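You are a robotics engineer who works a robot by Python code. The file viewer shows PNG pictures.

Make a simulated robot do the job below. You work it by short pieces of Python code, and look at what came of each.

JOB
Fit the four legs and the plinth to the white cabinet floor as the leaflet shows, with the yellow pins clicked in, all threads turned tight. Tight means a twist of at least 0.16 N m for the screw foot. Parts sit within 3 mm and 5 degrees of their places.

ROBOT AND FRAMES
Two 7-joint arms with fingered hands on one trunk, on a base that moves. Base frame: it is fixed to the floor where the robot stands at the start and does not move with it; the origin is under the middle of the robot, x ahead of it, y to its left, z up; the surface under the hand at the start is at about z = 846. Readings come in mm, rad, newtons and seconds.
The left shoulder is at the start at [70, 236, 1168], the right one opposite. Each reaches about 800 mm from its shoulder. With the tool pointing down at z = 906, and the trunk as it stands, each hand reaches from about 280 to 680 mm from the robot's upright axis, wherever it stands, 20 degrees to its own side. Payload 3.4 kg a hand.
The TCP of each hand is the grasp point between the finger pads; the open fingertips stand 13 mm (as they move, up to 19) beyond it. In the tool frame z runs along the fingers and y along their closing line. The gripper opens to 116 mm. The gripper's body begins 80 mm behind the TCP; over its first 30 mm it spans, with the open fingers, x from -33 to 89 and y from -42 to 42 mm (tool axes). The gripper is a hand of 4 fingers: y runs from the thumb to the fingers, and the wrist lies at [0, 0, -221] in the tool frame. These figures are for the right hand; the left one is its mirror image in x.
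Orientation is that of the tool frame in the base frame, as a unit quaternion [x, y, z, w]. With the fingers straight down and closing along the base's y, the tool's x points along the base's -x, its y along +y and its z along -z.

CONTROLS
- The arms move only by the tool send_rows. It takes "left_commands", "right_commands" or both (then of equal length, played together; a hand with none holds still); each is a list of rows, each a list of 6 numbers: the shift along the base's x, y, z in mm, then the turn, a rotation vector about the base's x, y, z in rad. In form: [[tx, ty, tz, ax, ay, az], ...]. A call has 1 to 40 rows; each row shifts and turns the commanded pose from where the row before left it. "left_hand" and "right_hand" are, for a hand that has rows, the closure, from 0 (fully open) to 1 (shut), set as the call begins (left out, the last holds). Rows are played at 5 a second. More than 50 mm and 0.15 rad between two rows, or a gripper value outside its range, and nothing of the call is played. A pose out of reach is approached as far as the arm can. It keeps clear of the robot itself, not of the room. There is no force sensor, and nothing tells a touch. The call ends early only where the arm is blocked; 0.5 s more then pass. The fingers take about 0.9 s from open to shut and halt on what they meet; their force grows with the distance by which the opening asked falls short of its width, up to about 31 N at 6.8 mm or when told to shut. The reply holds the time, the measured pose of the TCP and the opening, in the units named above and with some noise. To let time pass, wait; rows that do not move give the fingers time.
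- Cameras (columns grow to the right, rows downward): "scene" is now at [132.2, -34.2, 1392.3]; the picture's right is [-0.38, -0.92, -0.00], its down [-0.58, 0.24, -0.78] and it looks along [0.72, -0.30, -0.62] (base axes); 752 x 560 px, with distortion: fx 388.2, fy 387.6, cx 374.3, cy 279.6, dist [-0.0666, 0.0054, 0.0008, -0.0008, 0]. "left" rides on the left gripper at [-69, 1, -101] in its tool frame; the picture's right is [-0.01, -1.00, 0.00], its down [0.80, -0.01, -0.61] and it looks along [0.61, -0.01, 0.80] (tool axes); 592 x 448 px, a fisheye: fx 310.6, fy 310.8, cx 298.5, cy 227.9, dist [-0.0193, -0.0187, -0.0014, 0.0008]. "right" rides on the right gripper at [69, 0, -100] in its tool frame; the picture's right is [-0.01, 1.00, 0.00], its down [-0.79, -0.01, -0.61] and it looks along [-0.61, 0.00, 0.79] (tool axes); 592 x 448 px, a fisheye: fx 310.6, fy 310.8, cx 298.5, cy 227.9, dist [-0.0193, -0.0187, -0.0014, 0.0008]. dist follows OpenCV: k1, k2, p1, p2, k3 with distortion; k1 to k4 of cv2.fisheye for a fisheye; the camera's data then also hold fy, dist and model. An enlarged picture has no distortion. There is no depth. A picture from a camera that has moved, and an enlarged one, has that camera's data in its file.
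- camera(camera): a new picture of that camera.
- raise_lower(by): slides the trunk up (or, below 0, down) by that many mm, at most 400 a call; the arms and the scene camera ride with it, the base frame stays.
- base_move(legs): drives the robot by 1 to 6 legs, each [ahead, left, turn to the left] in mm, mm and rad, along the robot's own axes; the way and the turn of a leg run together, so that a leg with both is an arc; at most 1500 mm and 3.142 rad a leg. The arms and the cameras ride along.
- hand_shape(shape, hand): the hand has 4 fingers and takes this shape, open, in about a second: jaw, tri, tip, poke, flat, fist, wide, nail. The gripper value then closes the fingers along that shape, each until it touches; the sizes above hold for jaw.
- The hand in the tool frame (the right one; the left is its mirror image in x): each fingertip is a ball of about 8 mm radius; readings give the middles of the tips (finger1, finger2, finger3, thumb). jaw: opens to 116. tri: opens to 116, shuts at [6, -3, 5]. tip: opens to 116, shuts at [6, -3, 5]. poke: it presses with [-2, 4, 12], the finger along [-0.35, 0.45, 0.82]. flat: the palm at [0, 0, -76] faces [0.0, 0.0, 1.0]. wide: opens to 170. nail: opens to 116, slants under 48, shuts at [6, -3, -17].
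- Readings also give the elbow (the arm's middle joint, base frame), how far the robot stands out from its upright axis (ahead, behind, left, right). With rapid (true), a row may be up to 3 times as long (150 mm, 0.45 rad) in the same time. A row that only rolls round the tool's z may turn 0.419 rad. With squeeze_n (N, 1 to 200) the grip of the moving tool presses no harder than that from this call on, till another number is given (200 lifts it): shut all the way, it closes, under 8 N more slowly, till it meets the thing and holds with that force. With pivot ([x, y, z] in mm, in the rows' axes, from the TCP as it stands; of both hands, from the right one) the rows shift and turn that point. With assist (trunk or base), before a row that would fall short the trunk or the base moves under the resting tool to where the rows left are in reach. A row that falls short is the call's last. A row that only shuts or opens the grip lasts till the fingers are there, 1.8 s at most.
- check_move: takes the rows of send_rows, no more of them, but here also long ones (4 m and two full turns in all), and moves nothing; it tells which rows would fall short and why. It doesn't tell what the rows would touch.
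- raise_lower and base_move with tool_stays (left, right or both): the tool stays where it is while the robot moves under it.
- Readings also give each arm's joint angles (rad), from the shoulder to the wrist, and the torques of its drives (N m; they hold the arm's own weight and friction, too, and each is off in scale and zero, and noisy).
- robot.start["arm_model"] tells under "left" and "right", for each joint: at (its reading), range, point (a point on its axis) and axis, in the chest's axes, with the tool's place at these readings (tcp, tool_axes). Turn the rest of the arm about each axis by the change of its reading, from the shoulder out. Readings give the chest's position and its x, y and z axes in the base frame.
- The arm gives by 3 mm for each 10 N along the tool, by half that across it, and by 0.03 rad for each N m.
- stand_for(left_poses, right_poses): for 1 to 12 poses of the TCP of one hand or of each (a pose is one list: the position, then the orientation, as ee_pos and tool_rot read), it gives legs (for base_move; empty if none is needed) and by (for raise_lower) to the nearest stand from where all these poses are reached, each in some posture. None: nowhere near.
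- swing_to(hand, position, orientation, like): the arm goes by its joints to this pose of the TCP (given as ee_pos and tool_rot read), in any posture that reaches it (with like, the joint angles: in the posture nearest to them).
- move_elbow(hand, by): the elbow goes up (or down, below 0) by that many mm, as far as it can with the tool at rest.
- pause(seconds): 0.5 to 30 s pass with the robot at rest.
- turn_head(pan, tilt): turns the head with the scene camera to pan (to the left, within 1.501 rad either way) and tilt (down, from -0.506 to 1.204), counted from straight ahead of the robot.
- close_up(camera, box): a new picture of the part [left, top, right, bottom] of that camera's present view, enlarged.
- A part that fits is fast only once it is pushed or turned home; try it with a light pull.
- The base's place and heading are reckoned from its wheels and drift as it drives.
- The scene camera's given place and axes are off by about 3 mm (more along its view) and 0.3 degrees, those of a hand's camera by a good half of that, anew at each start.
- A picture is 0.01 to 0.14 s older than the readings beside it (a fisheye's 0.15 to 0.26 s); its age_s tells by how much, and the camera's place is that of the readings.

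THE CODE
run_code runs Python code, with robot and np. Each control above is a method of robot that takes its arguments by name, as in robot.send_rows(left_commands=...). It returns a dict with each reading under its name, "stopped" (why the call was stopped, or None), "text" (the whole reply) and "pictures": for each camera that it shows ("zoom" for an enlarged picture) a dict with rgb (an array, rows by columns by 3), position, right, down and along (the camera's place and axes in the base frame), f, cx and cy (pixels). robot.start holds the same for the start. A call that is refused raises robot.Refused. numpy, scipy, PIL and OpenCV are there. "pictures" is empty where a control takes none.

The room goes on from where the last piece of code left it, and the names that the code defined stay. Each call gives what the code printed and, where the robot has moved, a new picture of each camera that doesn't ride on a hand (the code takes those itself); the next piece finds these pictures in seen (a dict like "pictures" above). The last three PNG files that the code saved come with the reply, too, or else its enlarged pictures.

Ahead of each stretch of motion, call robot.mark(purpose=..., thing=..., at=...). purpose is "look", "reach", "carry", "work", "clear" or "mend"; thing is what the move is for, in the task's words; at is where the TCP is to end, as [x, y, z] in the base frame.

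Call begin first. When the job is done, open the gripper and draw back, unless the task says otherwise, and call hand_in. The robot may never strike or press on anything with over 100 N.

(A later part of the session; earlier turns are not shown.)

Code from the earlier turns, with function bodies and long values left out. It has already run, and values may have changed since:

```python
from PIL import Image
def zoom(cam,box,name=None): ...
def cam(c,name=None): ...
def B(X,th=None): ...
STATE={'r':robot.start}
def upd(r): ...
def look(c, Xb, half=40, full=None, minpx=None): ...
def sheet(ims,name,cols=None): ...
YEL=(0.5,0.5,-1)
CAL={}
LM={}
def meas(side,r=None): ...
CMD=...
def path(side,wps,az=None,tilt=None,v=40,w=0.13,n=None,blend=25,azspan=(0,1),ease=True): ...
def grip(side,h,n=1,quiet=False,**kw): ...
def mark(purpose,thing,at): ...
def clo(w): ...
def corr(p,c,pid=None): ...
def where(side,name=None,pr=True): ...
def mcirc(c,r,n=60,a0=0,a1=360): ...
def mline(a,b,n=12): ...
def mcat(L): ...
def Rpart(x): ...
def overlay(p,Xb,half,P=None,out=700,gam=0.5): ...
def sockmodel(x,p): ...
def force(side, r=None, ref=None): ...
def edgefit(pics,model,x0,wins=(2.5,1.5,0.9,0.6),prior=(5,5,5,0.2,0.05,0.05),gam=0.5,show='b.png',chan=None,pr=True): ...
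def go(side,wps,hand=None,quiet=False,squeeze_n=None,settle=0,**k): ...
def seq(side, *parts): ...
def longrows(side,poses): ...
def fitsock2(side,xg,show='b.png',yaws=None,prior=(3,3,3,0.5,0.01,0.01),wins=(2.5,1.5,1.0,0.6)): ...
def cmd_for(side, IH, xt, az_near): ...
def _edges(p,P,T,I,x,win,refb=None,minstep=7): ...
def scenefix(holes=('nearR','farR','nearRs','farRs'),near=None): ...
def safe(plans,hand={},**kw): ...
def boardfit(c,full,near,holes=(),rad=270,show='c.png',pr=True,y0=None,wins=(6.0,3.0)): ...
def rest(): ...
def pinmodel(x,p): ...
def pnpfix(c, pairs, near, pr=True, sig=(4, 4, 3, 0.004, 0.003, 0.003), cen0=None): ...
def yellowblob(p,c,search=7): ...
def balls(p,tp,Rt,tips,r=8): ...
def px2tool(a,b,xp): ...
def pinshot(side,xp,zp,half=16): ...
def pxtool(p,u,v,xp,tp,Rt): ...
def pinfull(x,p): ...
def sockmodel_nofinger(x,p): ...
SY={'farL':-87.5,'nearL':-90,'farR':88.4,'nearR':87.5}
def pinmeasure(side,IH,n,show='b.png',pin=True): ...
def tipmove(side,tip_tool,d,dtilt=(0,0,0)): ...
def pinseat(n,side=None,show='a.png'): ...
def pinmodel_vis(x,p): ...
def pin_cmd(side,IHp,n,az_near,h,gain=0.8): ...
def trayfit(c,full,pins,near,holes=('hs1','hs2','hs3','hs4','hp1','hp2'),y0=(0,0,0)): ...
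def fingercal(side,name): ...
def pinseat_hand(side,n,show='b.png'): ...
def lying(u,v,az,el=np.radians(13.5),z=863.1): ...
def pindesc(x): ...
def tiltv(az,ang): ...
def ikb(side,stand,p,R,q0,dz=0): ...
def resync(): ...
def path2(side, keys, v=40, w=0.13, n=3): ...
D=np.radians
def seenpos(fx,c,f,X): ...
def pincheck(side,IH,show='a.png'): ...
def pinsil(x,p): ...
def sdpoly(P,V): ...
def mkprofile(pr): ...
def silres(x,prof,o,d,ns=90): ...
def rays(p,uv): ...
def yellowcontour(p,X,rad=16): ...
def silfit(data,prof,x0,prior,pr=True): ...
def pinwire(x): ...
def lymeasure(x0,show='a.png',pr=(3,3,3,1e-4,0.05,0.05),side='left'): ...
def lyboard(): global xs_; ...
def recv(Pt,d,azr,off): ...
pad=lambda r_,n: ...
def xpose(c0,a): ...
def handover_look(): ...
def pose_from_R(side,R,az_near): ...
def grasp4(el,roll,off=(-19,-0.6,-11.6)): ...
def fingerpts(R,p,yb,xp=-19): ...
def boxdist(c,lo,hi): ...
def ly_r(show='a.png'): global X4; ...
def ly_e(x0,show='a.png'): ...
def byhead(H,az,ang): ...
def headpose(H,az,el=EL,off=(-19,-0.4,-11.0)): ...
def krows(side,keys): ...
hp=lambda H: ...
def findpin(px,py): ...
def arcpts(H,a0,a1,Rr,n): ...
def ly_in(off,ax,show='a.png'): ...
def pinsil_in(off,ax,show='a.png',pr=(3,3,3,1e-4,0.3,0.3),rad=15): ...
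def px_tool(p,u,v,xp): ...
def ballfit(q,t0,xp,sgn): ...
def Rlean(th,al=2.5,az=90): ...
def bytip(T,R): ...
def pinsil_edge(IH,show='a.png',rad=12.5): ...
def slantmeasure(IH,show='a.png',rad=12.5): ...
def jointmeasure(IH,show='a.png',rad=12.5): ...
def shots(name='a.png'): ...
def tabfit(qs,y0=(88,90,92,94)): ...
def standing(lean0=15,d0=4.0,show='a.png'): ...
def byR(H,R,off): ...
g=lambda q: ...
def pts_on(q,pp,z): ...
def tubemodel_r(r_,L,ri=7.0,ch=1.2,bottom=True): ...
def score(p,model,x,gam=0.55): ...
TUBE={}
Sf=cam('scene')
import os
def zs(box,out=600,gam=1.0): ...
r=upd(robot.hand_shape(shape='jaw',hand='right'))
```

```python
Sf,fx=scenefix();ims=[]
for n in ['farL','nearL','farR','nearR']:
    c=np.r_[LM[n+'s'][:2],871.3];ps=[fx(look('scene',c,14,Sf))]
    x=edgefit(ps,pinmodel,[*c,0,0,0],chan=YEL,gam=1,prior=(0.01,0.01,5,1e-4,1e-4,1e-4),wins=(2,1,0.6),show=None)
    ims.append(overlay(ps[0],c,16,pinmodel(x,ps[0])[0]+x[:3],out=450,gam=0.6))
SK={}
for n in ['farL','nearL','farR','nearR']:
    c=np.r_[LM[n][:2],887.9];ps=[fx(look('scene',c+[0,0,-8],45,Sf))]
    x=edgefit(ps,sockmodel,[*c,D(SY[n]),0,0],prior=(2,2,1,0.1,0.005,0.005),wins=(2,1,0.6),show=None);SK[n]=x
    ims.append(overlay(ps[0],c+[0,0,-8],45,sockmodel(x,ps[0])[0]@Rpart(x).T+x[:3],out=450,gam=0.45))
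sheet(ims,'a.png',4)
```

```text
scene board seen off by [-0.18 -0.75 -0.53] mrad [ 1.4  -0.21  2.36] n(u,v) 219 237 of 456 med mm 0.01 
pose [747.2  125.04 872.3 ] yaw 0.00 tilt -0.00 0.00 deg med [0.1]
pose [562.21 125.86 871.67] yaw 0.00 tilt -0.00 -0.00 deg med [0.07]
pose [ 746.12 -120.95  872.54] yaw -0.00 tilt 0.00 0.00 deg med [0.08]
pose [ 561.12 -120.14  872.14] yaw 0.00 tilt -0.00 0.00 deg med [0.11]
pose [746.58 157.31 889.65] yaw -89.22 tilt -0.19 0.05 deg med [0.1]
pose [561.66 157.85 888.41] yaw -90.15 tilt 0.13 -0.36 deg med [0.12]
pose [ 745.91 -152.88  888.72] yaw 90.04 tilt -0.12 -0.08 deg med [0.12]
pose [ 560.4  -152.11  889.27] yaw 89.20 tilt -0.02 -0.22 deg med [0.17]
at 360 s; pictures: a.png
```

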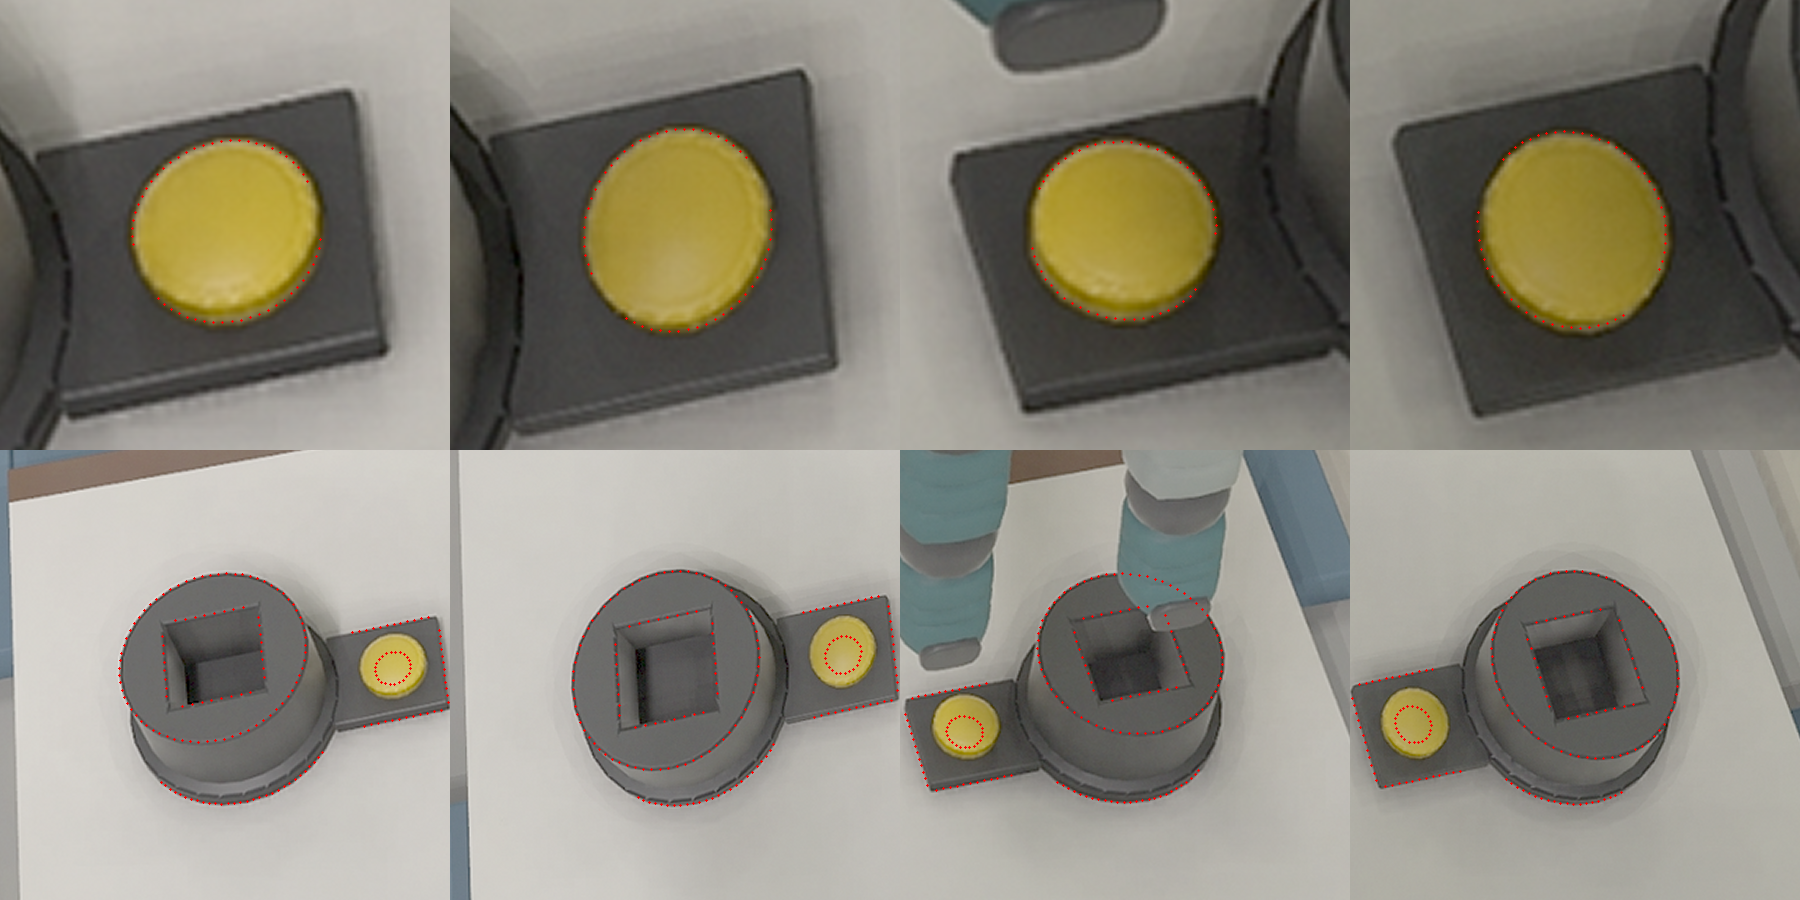

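```python
T1=TUBE[1][:3]
pl=path('right',[[T1[0],T1[1]+20,1000],[T1[0],T1[1],965]],az=D(360),v=40,w=0.14,azspan=(0,0.9))
r=safe({'right':pl},{'right':clo(42)},squeeze_n=8)
rest()
f,tp,Rt=where('right','b.png')
print(STATE['r']['right_fingertips'],STATE['r']['right_joint angles'],B(STATE['r']['right_elbow']))
Sf,fx=scenefix()
```

```text
right t 364.6 cmd [ 721.18 -283.97  965.  ] az360.0 err [-0.69  1.07  0.  ] rot(mrad) [4.46 5.67 1.78] w 42.1 
   q [ 1.38  1.19 -1.8   1.78 -1.73  1.19 -0.94] tq [ 8.72  1.19  5.82  0.25 -0.12  0.02  0.03] elbow [ 474.5  -427.33 1306.3 ]
right camTCP [ 720.97 -281.74  965.66] err [-0.21  2.23  0.66] rot [4.17 3.84 0.32]
[[19.6, 28.9, 4.7], [-19.1, 29.0, 4.9], [-18.7, -29.2, 5.1], [18.9, -29.8, 4.7]] [1.384, 1.189, -1.805, 1.784, -1.731, 1.189, -0.939] [ 474.5  -427.33 1306.3 ]
scene board seen off by [-0.22 -0.84 -0.43] mrad [ 1.35 -0.5   2.14] n(u,v) 243 251 of 494 med mm 0.01
at 365 s; pictures: scene, b.png
```

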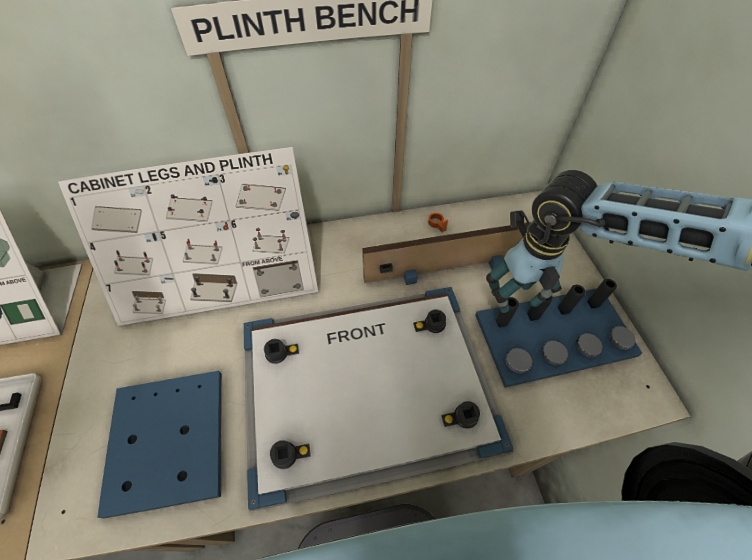

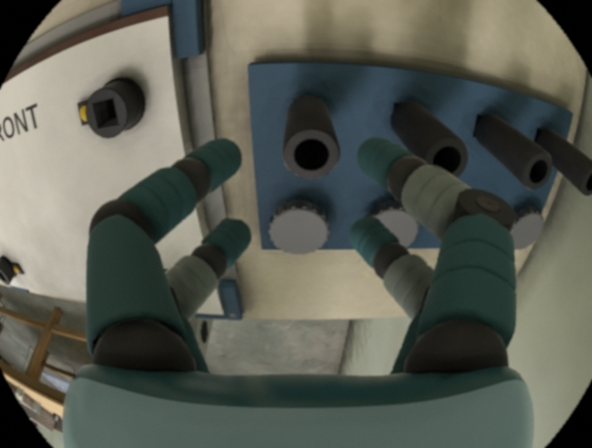

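```python
def tube_seen(f,side,guess,show='a.png',L=66,bottom=False,prior=(5,5,1,1e-4,0.01,0.01),wins=(5,3,1.5,0.8)):
    ps=[corr(look(side,np.array(guess)+[0,0,-20],45,f),side)]
    x=edgefit(ps,tubemodel_r(13.5,L,8.3,bottom=bottom),[*guess,0,0,0],prior=prior,wins=wins,show=show,gam=0.45)
    return x,ps
x,ps=tube_seen(f,'right',T1)
print('in tool',Rt.T@(x[:3]-tp))
```

```text
pose [ 714.87 -284.22  934.99] yaw 0.00 tilt -0.05 0.09 deg med [0.18]
in tool [-5.98  2.61 30.68]
at 365 s; pictures: a.png
```

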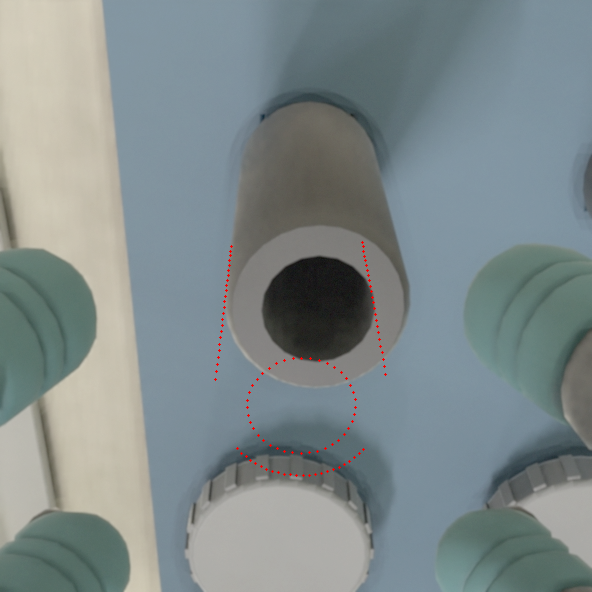

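```python
fc=corr(f,'right')
ims=[]
for i in (1,2,3):
    c=TUBE[i][:3]
    pz=corr(look('right',c,45,f),'right');sz=fx(look('scene',c+[0,0,-25],60,Sf))
    M=mcat([mcirc(c,13.5,40),mcirc(c,8.3,30),mcirc(c+[0,0,-66],13.5,40)])[0]
    ims+= [overlay(pz,c,45,M,out=550,gam=0.5),overlay(sz,c+[0,0,-25],60,M,out=550,gam=0.5)]
sheet(ims[0::2]+ims[1::2],'a.png',3)
print(B(fc['position']),CAL)
```

```text
[ 788.54 -281.64 1063.96] {'left': array([ 1.26,  0.56, -0.82, -0.32,  1.81, -0.59]), 'right': array([-0.81,  0.87,  2.62,  0.21, -0.48, -0.45]), 'scene': array([-0.88,  2.52, -0.92,  0.16,  2.25,  4.59])}
at 365 s; pictures: a.png
```

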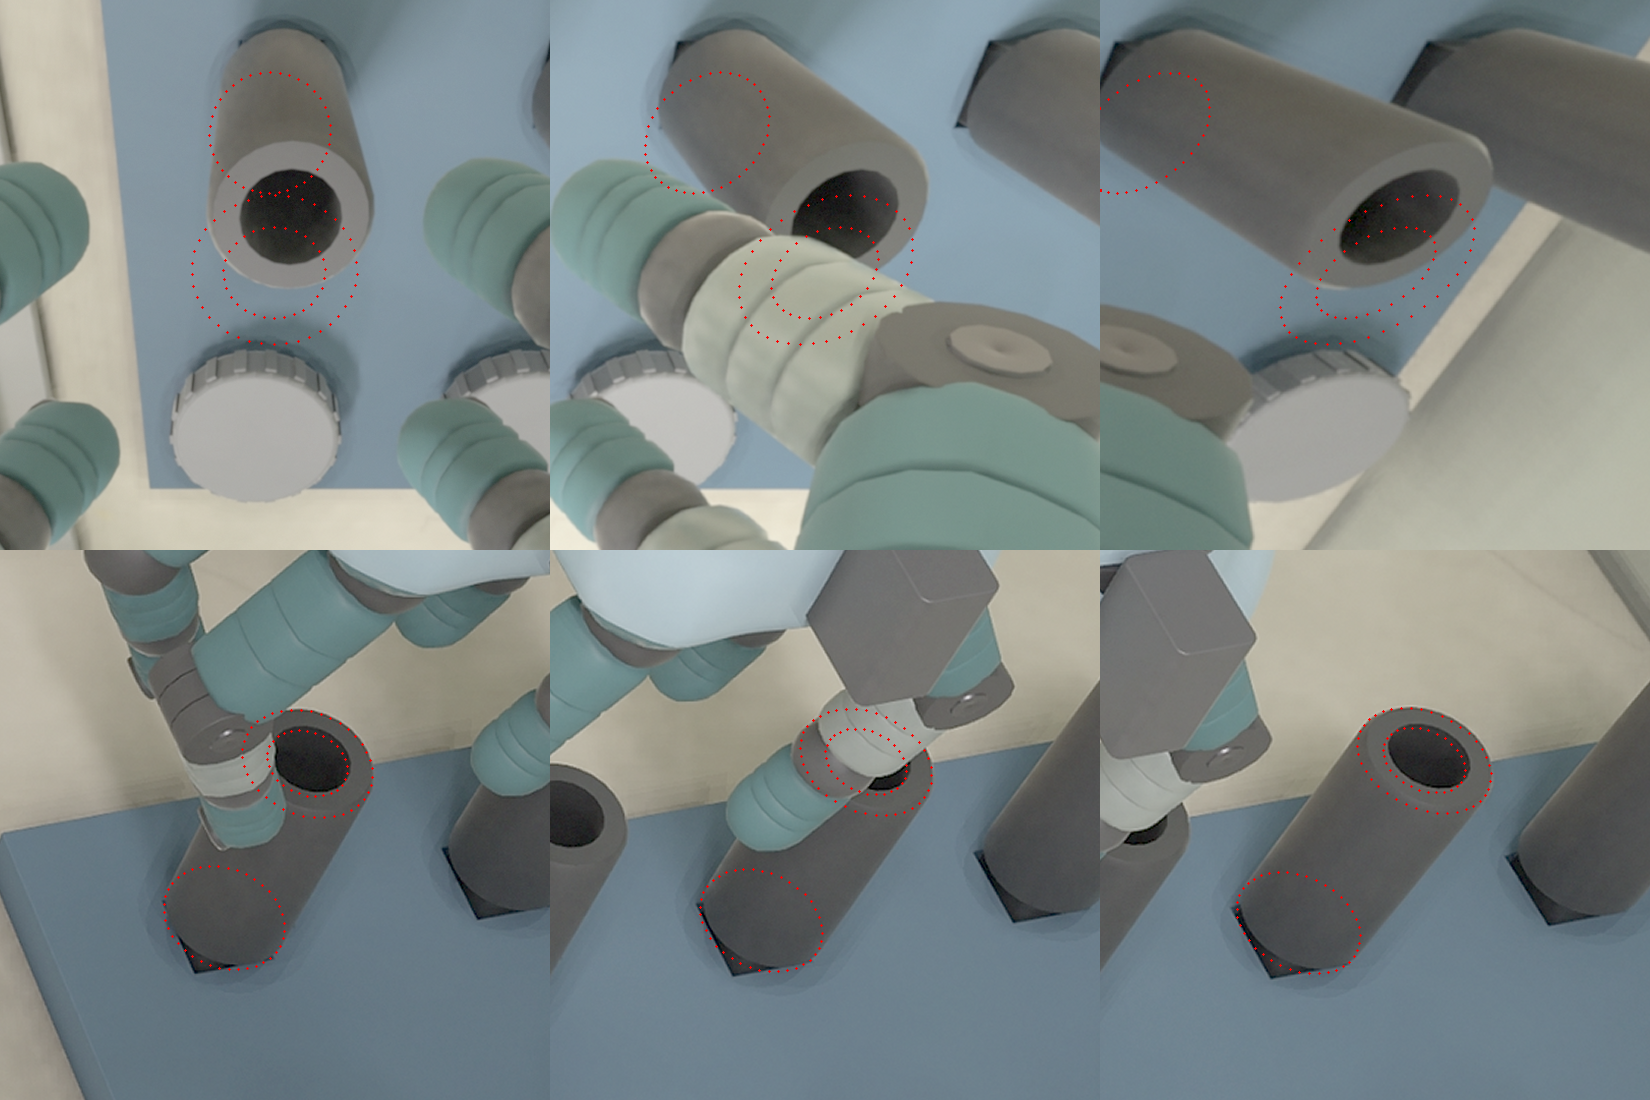

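```python
try:
    fxr=boardfit('right',f,np.array([700,-170,863.85]),(),rad=300,show='c.png',wins=(12,6,3))
except Exception as e: print(e)
ims=[]
c=np.r_[LM['farR'][:2],887.9];pz=corr(look('right',c,45,f),'right')
ims.append(overlay(pz,c,50,sockmodel(np.r_[c,D(90),0,0],pz)[0]@Rpart(np.r_[c,D(90),0,0]).T+c,out=600))
tips=np.array(STATE['r']['right_fingertips']);P=tp+tips@Rt.T
sz=fx(look('scene',tp,70,Sf))
def ballpts(p,P,r=8):
    o=B(p['position']);out=[]
    for c in P:
        d=(c-o)/np.linalg.norm(c-o);a=np.cross(d,[0,0,1.]);a/=np.linalg.norm(a);b=np.cross(d,a)
        out+= [c+r*(np.cos(t)*a+np.sin(t)*b) for t in np.linspace(0,6.28,30)]
    return np.array(out)
ims.append(overlay(sz,tp,70,ballpts(sz,P),out=600))
pz=corr(look('right',tp,70,f),'right');ims.append(overlay(pz,tp,70,ballpts(pz,P),out=600))
sheet(ims,'a.png')
```

```text
right board seen off by [ 2.48  1.32 -0.61] mrad [-1.14 -0.82 -0.12] n(u,v) 55 74 of 129 med mm 0.02
at 365 s; pictures: c.png, a.png
```

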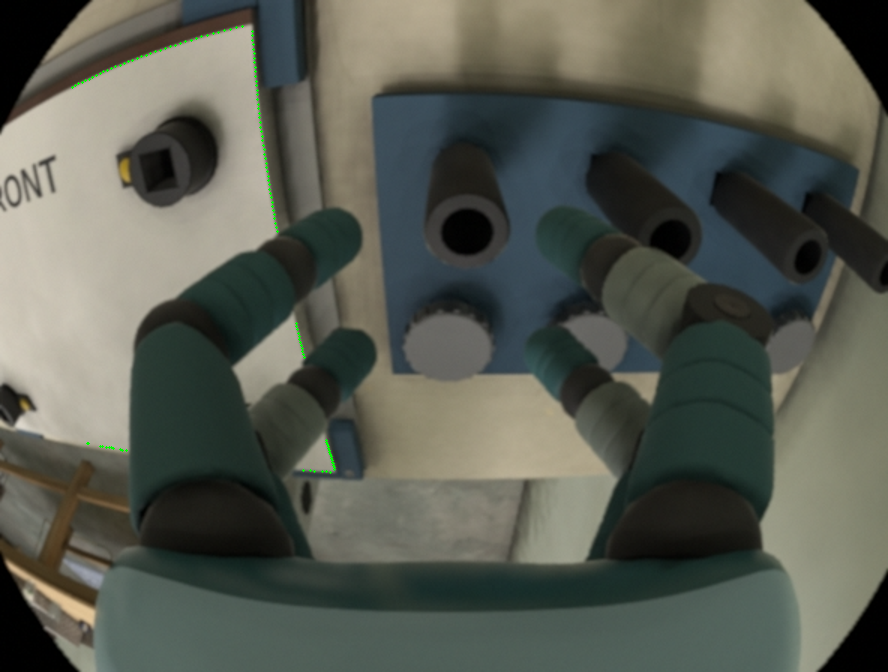

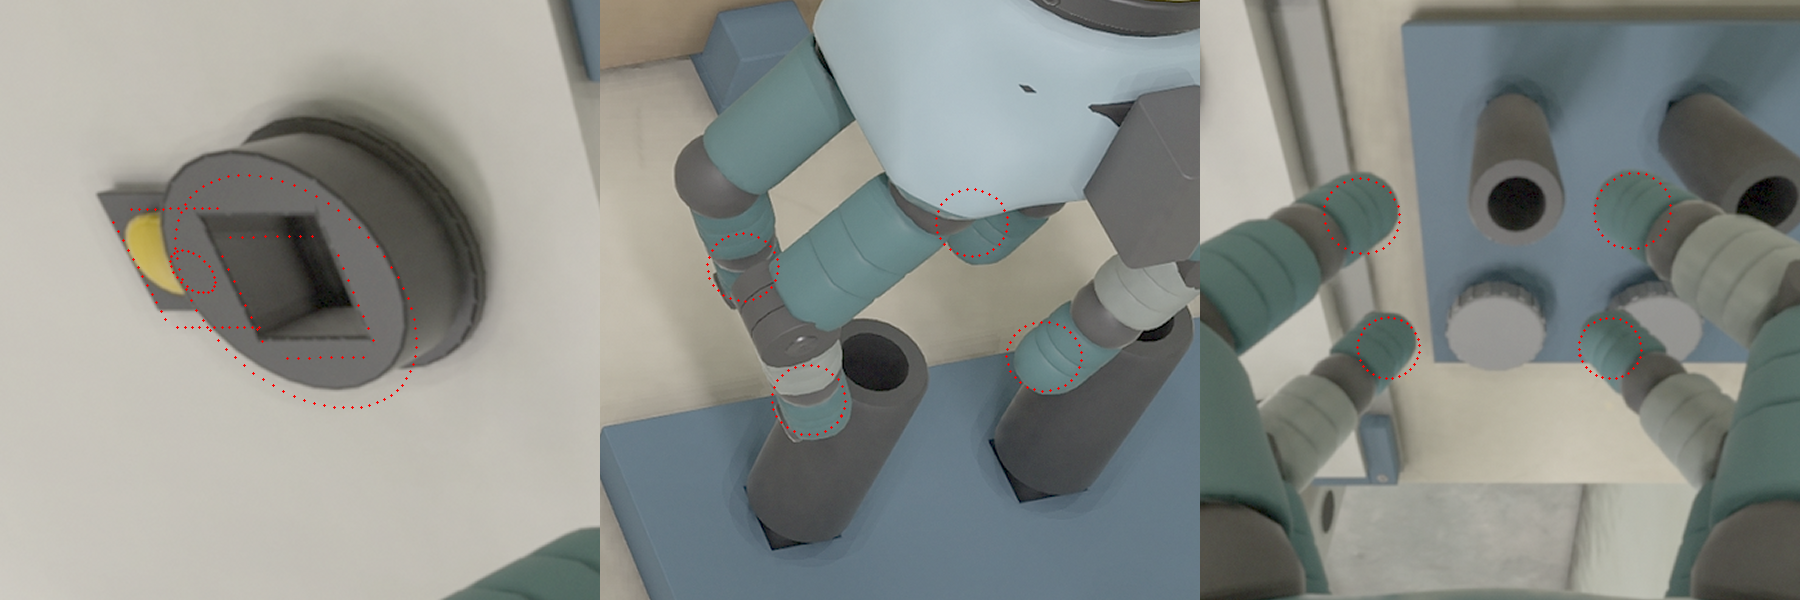

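```python
ims=[];TB={}
for i in (1,2,3,4):
    c=TUBE[i][:3];o=B(fx(Sf)['position']);d=(c-o)/(o[2]-c[2]);c=c+d*7
    pz=fxr(look('right',c+[0,0,-20],50,f));sz=fx(look('scene',c+[0,0,-25],60,Sf))
    x=edgefit([pz,sz],tubemodel_r(13.5,66,8.3,bottom=False),[*c,0,0,0],prior=(5,5,5,1e-4,0.01,0.01),wins=(3,1.5,0.8),show=None,gam=0.45);TB[i]=x
    for p in (pz,sz): ims.append(overlay(p,c+[0,0,-25],55,tubemodel_r(13.5,66,8.3)(x,p)[0]@Rpart(x).T+x[:3],out=450,gam=0.45))
sheet(ims[0::2]+ims[1::2],'a.png',4)
```

```text
pose [ 725.49 -288.23  929.6 ] yaw -0.00 tilt -0.22 0.16 deg med [0.22, 0.13]
pose [ 725.15 -358.82  928.66] yaw 0.00 tilt -0.42 -0.10 deg med [0.14, 0.2]
pose [ 724.85 -428.92  929.05] yaw -0.00 tilt -0.02 0.29 deg med [0.11, 0.11]
pose [ 724.49 -499.25  928.98] yaw -0.00 tilt -0.41 -0.17 deg med [0.11, 0.11]
at 365 s; pictures: a.png
```

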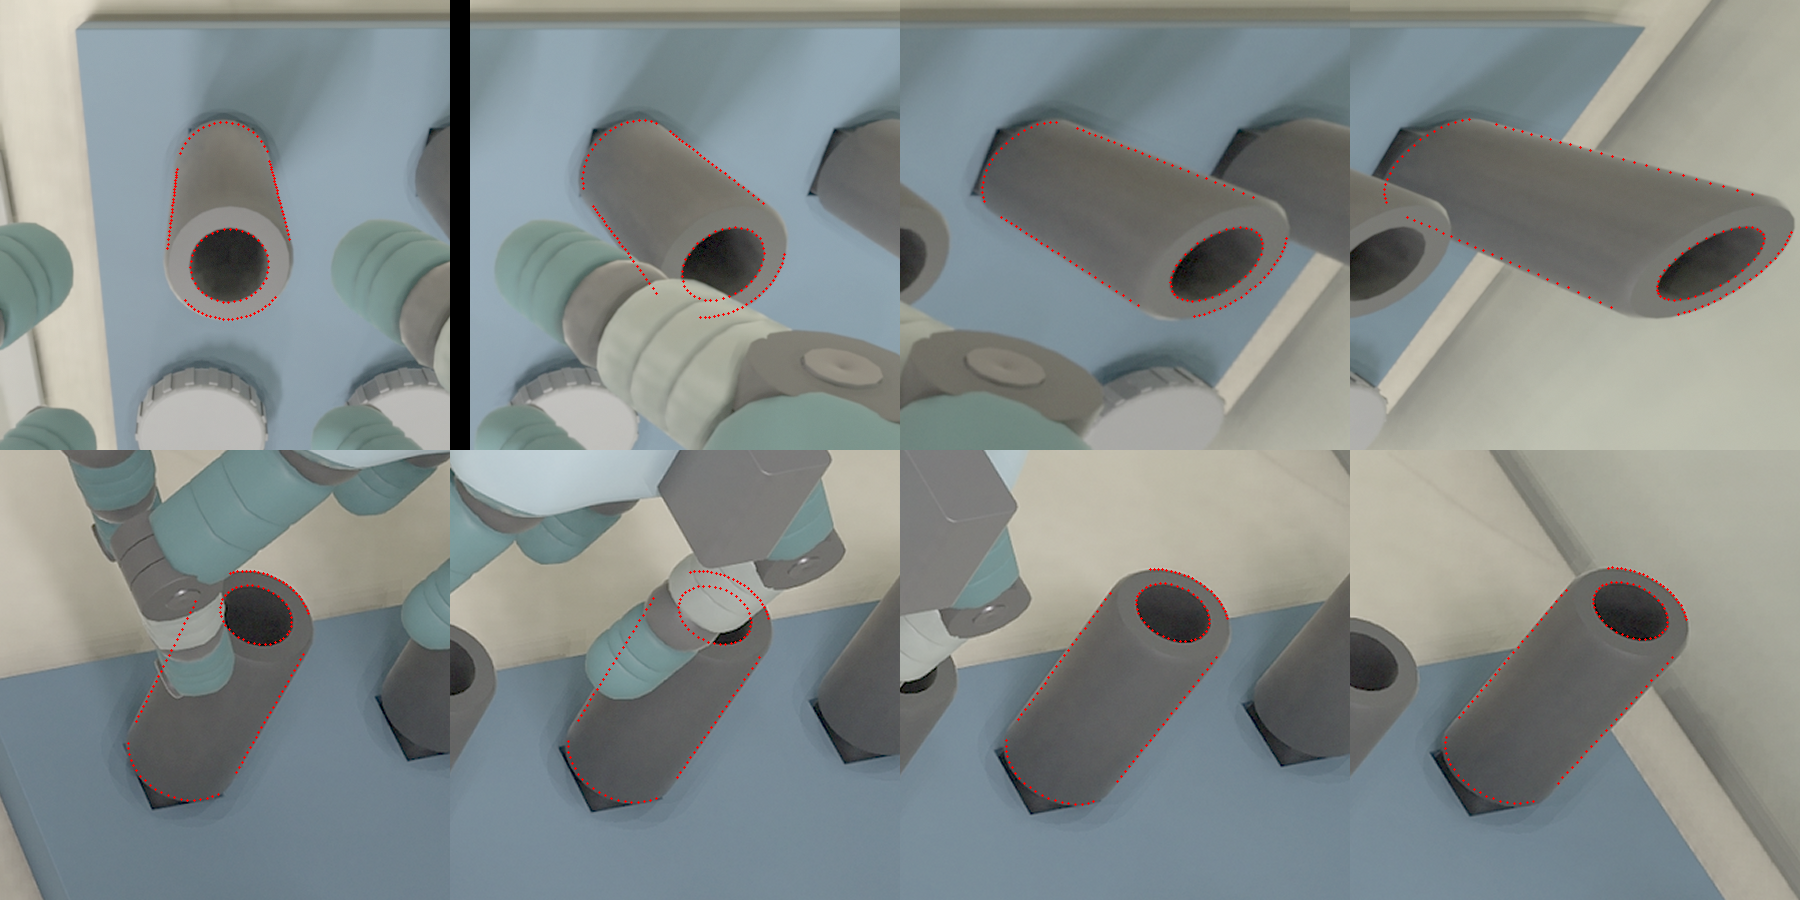

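```python
TUBE={i:np.r_[TB[i][:2],929.3,0,0,0] for i in TB};TUBE[1][1]=-288.5
sp=seenpos(fxr,'right',f,TUBE[1][:3]);sh=sp-tp-[0.6,0.6,0];print(sp,sh)
g=CMD['right']['p']+sh;g[2]=915;OFF=g-TUBE[1][:3];print(g,OFF)
mark('reach','black tube 1',g)
go('right',[[g[0],g[1],948],g],v=22,blend=8)
rest();f,tp,Rt=where('right','b.png')
REF=STATE['r']
r=grip('right',1.0,5,squeeze_n=9)
print(r['right_fingertips'],force('right',None,REF))
f,tp,Rt=where('right','c.png')
```

```text
[ 727.83 -287.15  928.79] [  6.26  -6.02 -36.86]
[ 727.44 -289.99  915.  ] [  1.95  -1.49 -14.3 ]
right t 366.3 cmd [ 727.44 -289.99  915.  ] az360.0 err [ 0.11 -0.02 -1.2 ] rot(mrad) [3.84 7.57 1.78] w 42.1 
   q [ 1.29  1.1  -1.84  1.63 -1.75  1.06 -0.98] tq [ 9.16  2.76  5.03  0.43 -0.12 -0.12  0.03] elbow [ 494.22 -411.27 1290.5 ]
right camTCP [ 727.97 -288.57  915.01] err [0.53 1.42 0.01] rot [4.26 1.97 0.92]
right t 369.6 cmd [ 727.44 -289.99  915.  ] az360.0 err [ 0.17 -0.1  -0.9 ] rot(mrad) [4.46 5.67 1.78] w 0.1 
   q [ 1.29  1.1  -1.84  1.63 -1.75  1.06 -0.98] tq [ 9.64  2.82  5.32  0.33 -0.09 -0.07  0.03] elbow [ 493.08 -416.82 1290.4 ]
[[18.9, 5.1, 5.0], [-19.2, 6.0, 3.8], [-18.9, -6.4, 4.1], [18.5, -6.4, 4.1]] [-0.18 -0.01  0.13]
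right camTCP [ 728.06 -288.52  915.08] err [0.62 1.47 0.08] rot [4.17 1.94 0.72]
at 370 s; pictures: scene, b.png, c.png
```

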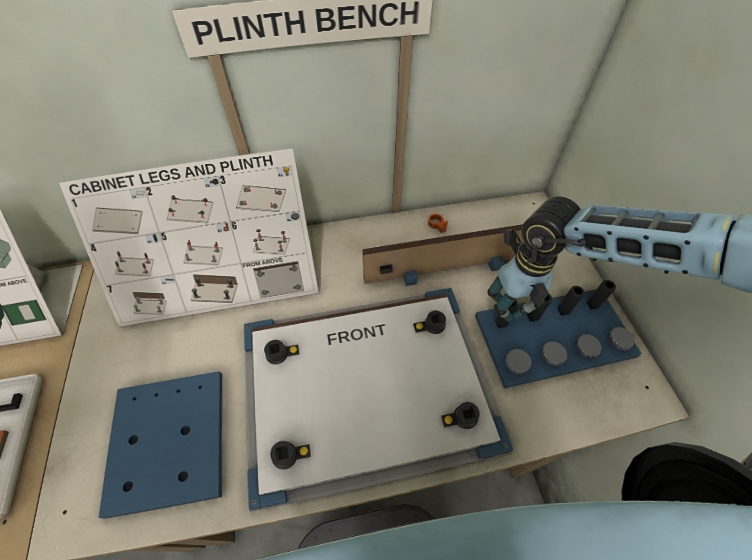

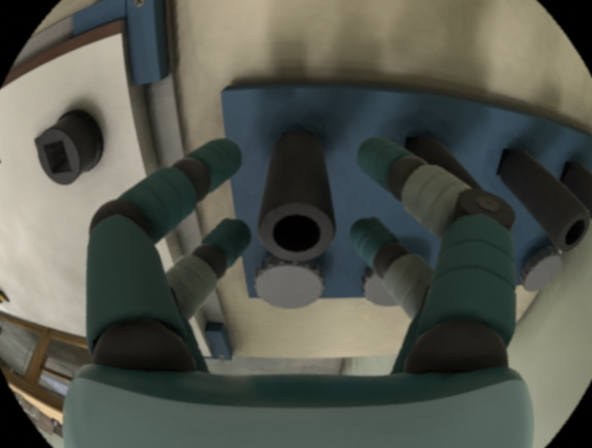

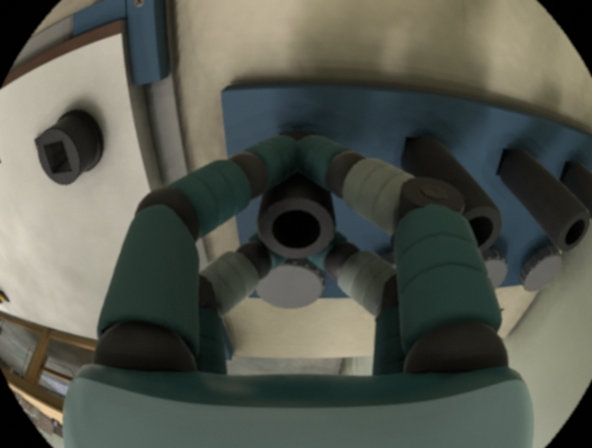

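```python
tg=np.r_[LM['farL'][:2]+[1.5,-0.5],970]
mark('carry','black tube 1',[*tg[:2],941])
c=CMD['right']['p']
pl=seq('right',([c+[0,0,24]],dict(v=9,ease=False)),([c+[0,0,72],[tg[0],tg[1]-40,987],tg],dict(v=45,blend=35)))
r=safe({'right':pl})
rest();f,tp,Rt=where('right','b.png');print(STATE['r']['right_fingertips'])
Sf,fx=scenefix()
sz=fx(look('scene',tp+[0,0,-45],60,Sf));pz=corr(look('right',tp+[0,0,-45],50,f),'right')
sheet([overlay(sz,tp+[0,0,-45],60,None,out=800,gam=0.45),overlay(pz,tp+[0,0,-45],50,None,out=800,gam=0.45)],'a.png')
```

```text
right t 373.6 cmd [748.84 156.54 970.  ] az360.0 err [-4.16  3.    1.  ] rot(mrad) [-3.15  3.18 -0.75] w 0.1 
   q [ 1.31 -0.18 -1.72  0.97 -1.72  1.34 -0.38] tq [12.8  -1.73  4.55  0.16 -0.14  0.05  0.05] elbow [ 605.47 -105.49 1266.7 ]
right camTCP [744.55 158.35 970.15] err [-4.3   1.8   0.15] rot [-4.21 -0.21  0.61]
[[19.2, 1.8, 3.9], [-18.9, 6.7, 3.0], [-18.9, -6.6, 3.8], [20.4, -6.0, 4.2]]
scene board seen off by [-0.1  -0.72 -0.48] mrad [ 1.45 -0.16  2.17] n(u,v) 235 221 of 456 med mm 0.01
at 374 s; pictures: scene, b.png, a.png
```

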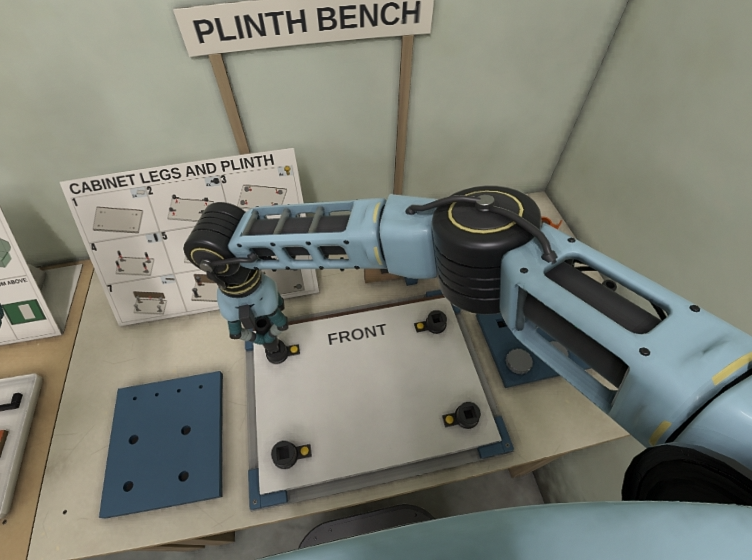

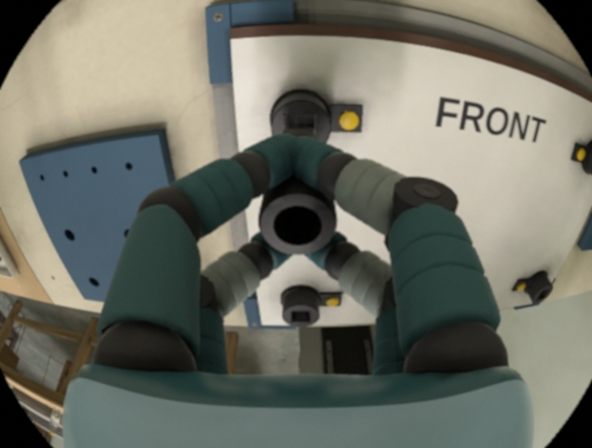

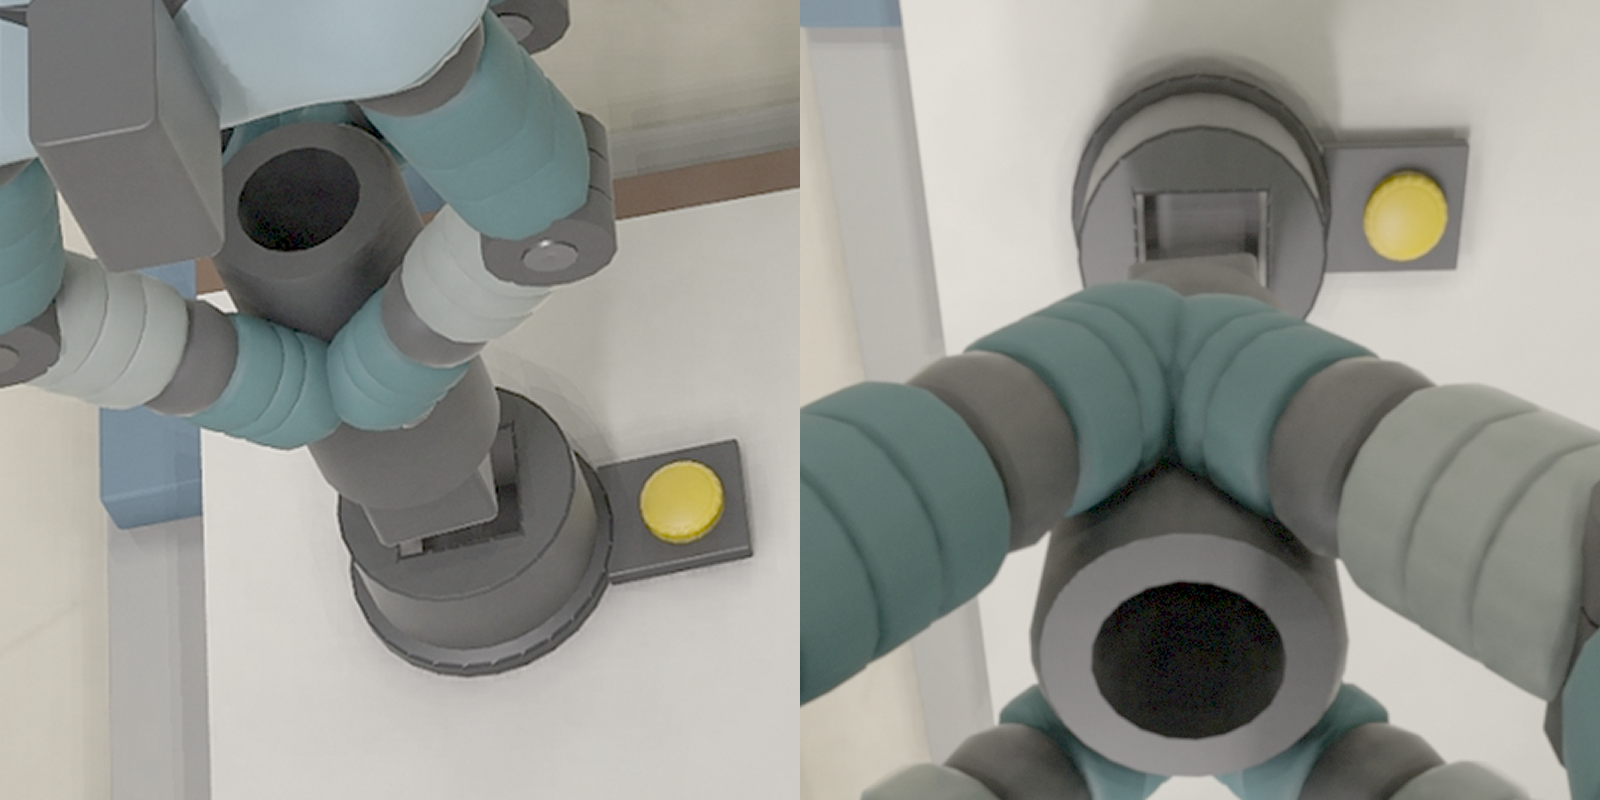

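```python
fxr=boardfit('right',f,np.r_[LM['farL']],(),rad=270,show=None,wins=(8,4,2.5))
TR=13.9;TL=67.;PL=16.;PH=9.0
def heldmodel(x,p):
    v=Rpart(x).T@(B(p['position'])-x[:3]);a=np.arctan2(v[1],v[0]);az=np.degrees(a);dd=np.hypot(v[0],v[1]);s=np.arccos(TR/dd);scene=v[2]>300
    e1,e2=[TR*np.array([np.cos(a+k*s),np.sin(a+k*s),0]) for k in(1,-1)]
    parts=[mcirc((0,0,0),8.3,40)]
    zb=-TL-PL
    if scene:
        parts+=[mline(e1+[0,0,-3],e1+[0,0,-14],8),mline(e2+[0,0,-3],e2+[0,0,-14],8),mline(e1+[0,0,-54],e1+[0,0,-TL+2],8),mline(e2+[0,0,-50],e2+[0,0,-TL+2],8),mcirc((0,0,-TL),TR-0.3,20,az-70,az+70)]
        for k in range(4):
            n=np.array([np.cos(k*np.pi/2),np.sin(k*np.pi/2),0]);t=np.array([-n[1],n[0],0])
            if n@v>100: parts.append(mline(n*(PH-0.3)-t*7+[0,0,zb],n*(PH-0.3)+t*7+[0,0,zb],20))
    else:
        parts+=[mline(e1+[0,0,-2],e1+[0,0,-10],6),mline(e2+[0,0,-2],e2+[0,0,-10],6),mcirc((0,0,-0.1),TR-0.9,24,az+125,az+235)]
        k=np.round(a/(np.pi/2));n=np.array([np.cos(k*np.pi/2),np.sin(k*np.pi/2),0]);t=np.array([-n[1],n[0],0])
        parts.append(mline(n*(PH-0.3)-t*7.5+[0,0,zb],n*(PH-0.3)+t*7.5+[0,0,zb],20))
    return mcat(parts)
c=tp+[0,0,-25]
sz=fx(look('scene',c,55,Sf));pz=fxr(look('right',c,45,f))
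A=lambda p,im_xy,Xb,half,out:None
x0=np.r_[tp+[-1,0,14],0,0,0]
sheet([overlay(p,c,50,heldmodel(x0,p)[0]@Rpart(x0).T+x0[:3],out=800,gam=0.45) for p in(sz,pz)],'a.png')
```

```text
right board seen off by [ 1.2  -0.18  0.09] mrad [-0.15 -0.26 -1.07] n(u,v) 87 72 of 165 med mm 0.02
at 374 s; pictures: a.png
```

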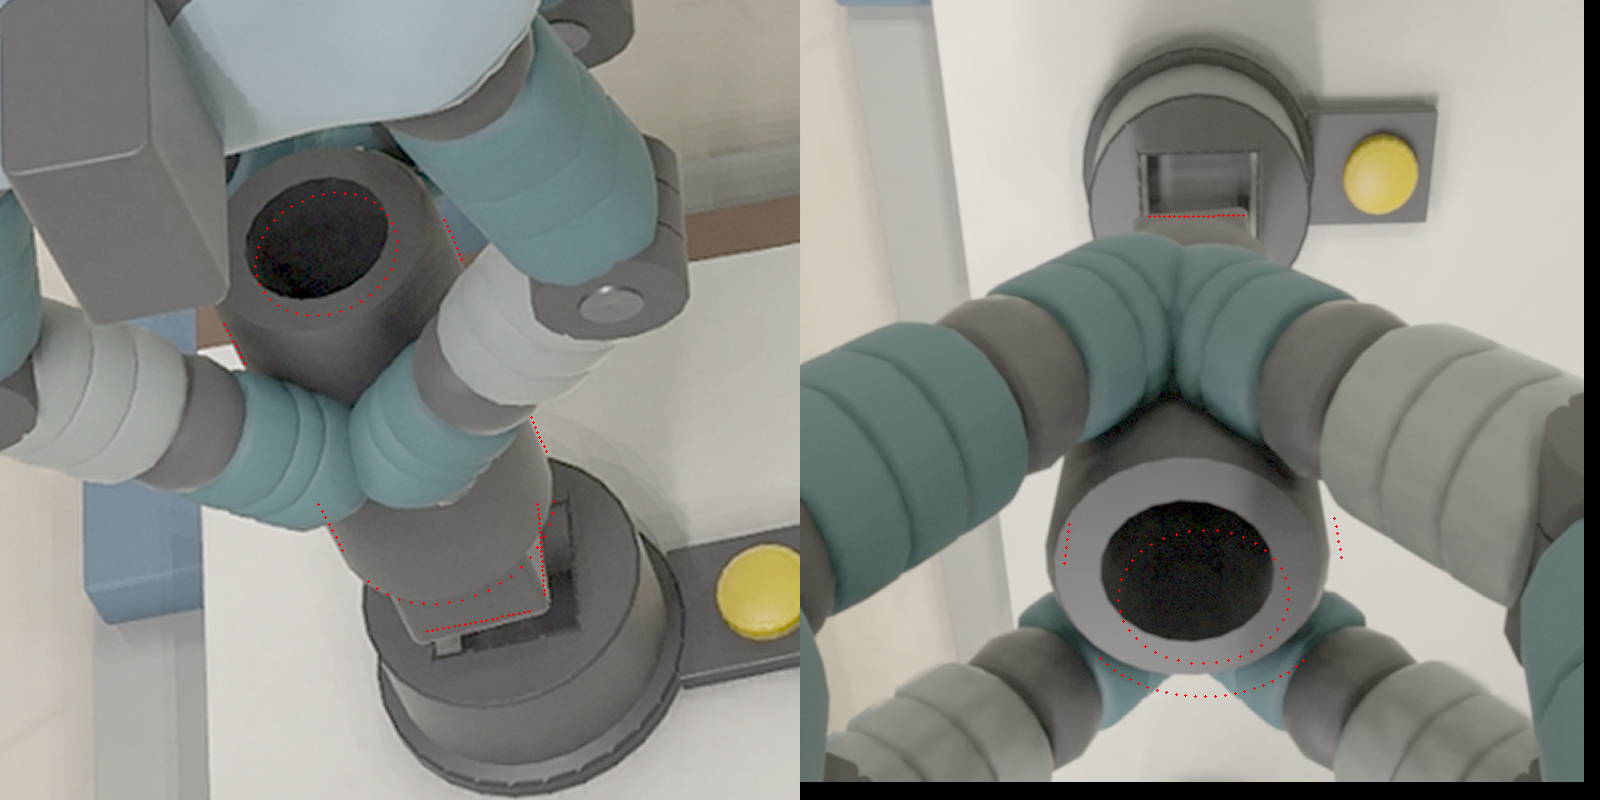

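```python
x0=np.r_[tp+[1.6,1.4,14],D(3),0,0]
# sign test for tilt
for t in [(0.02,0),(0,0.02)]: print(t,Rpart(np.r_[0,0,0,0,t])@[0,0,-83])
def fitheld(ps,x0,show='a.png',pr=True,wins=(2.5,1.5,0.9,0.6)):
    x=edgefit(ps,heldmodel,x0,prior=(5,5,5,0.2,0.1,0.1),wins=wins,show=None,gam=0.45,pr=pr)
    c=x[:3]+[0,0,-40]
    if show: sheet([overlay(p,c,50,heldmodel(x,p)[0]@Rpart(x).T+x[:3],out=800,gam=0.45) for p in ps],show)
    return x
x0[4:]=[-0.018,0.025] if (Rpart(np.r_[0,0,0,0,0,0.02])@[0,0,-83])[0]<0 else [0.018,-0.025]
for TL,PL in [(67,16),(67,17),(67,18),(66,18),(68,17)]:
    x=fitheld([sz,pz],x0,show=None);print('  ',TL,PL,[round(score(p,heldmodel,x,0.45),2) for p in(sz,pz)],x[:3]+Rpart(x)@[0,0,-TL-PL])
TL,PL=67,17
x=fitheld([sz,pz],x0)
```

```text
(0.02, 0) [  0.     1.66 -82.98]
(0, 0.02) [ -1.66   0.   -82.98]
pose [746.32 159.88 983.46] yaw 4.30 tilt -0.71 1.60 deg med [0.17, 0.07]
   67 16 [np.float64(8.48), np.float64(11.71)] [744.   158.85 900.5 ]
pose [746.38 159.86 983.53] yaw 4.46 tilt -0.75 1.80 deg med [0.13, 0.06]
   67 17 [np.float64(9.21), np.float64(11.76)] [743.74 158.76 899.57]
pose [746.43 159.85 983.6 ] yaw 4.00 tilt -0.73 1.99 deg med [0.08, 0.07]
   67 18 [np.float64(10.4), np.float64(11.74)] [743.48 158.77 898.65]
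pose [746.3  159.91 983.41] yaw 1.47 tilt -1.00 2.03 deg med [0.14, 0.09]
   66 18 [np.float64(10.14), np.float64(10.65)] [743.31 158.44 899.47]
pose [746.44 159.85 983.6 ] yaw 3.97 tilt -0.74 1.99 deg med [0.1, 0.07]
   68 17 [np.float64(10.12), np.float64(11.74)] [743.48 158.75 898.66]
pose [746.38 159.86 983.53] yaw 4.46 tilt -0.75 1.80 deg med [0.13, 0.06]
at 374 s; pictures: a.png
```

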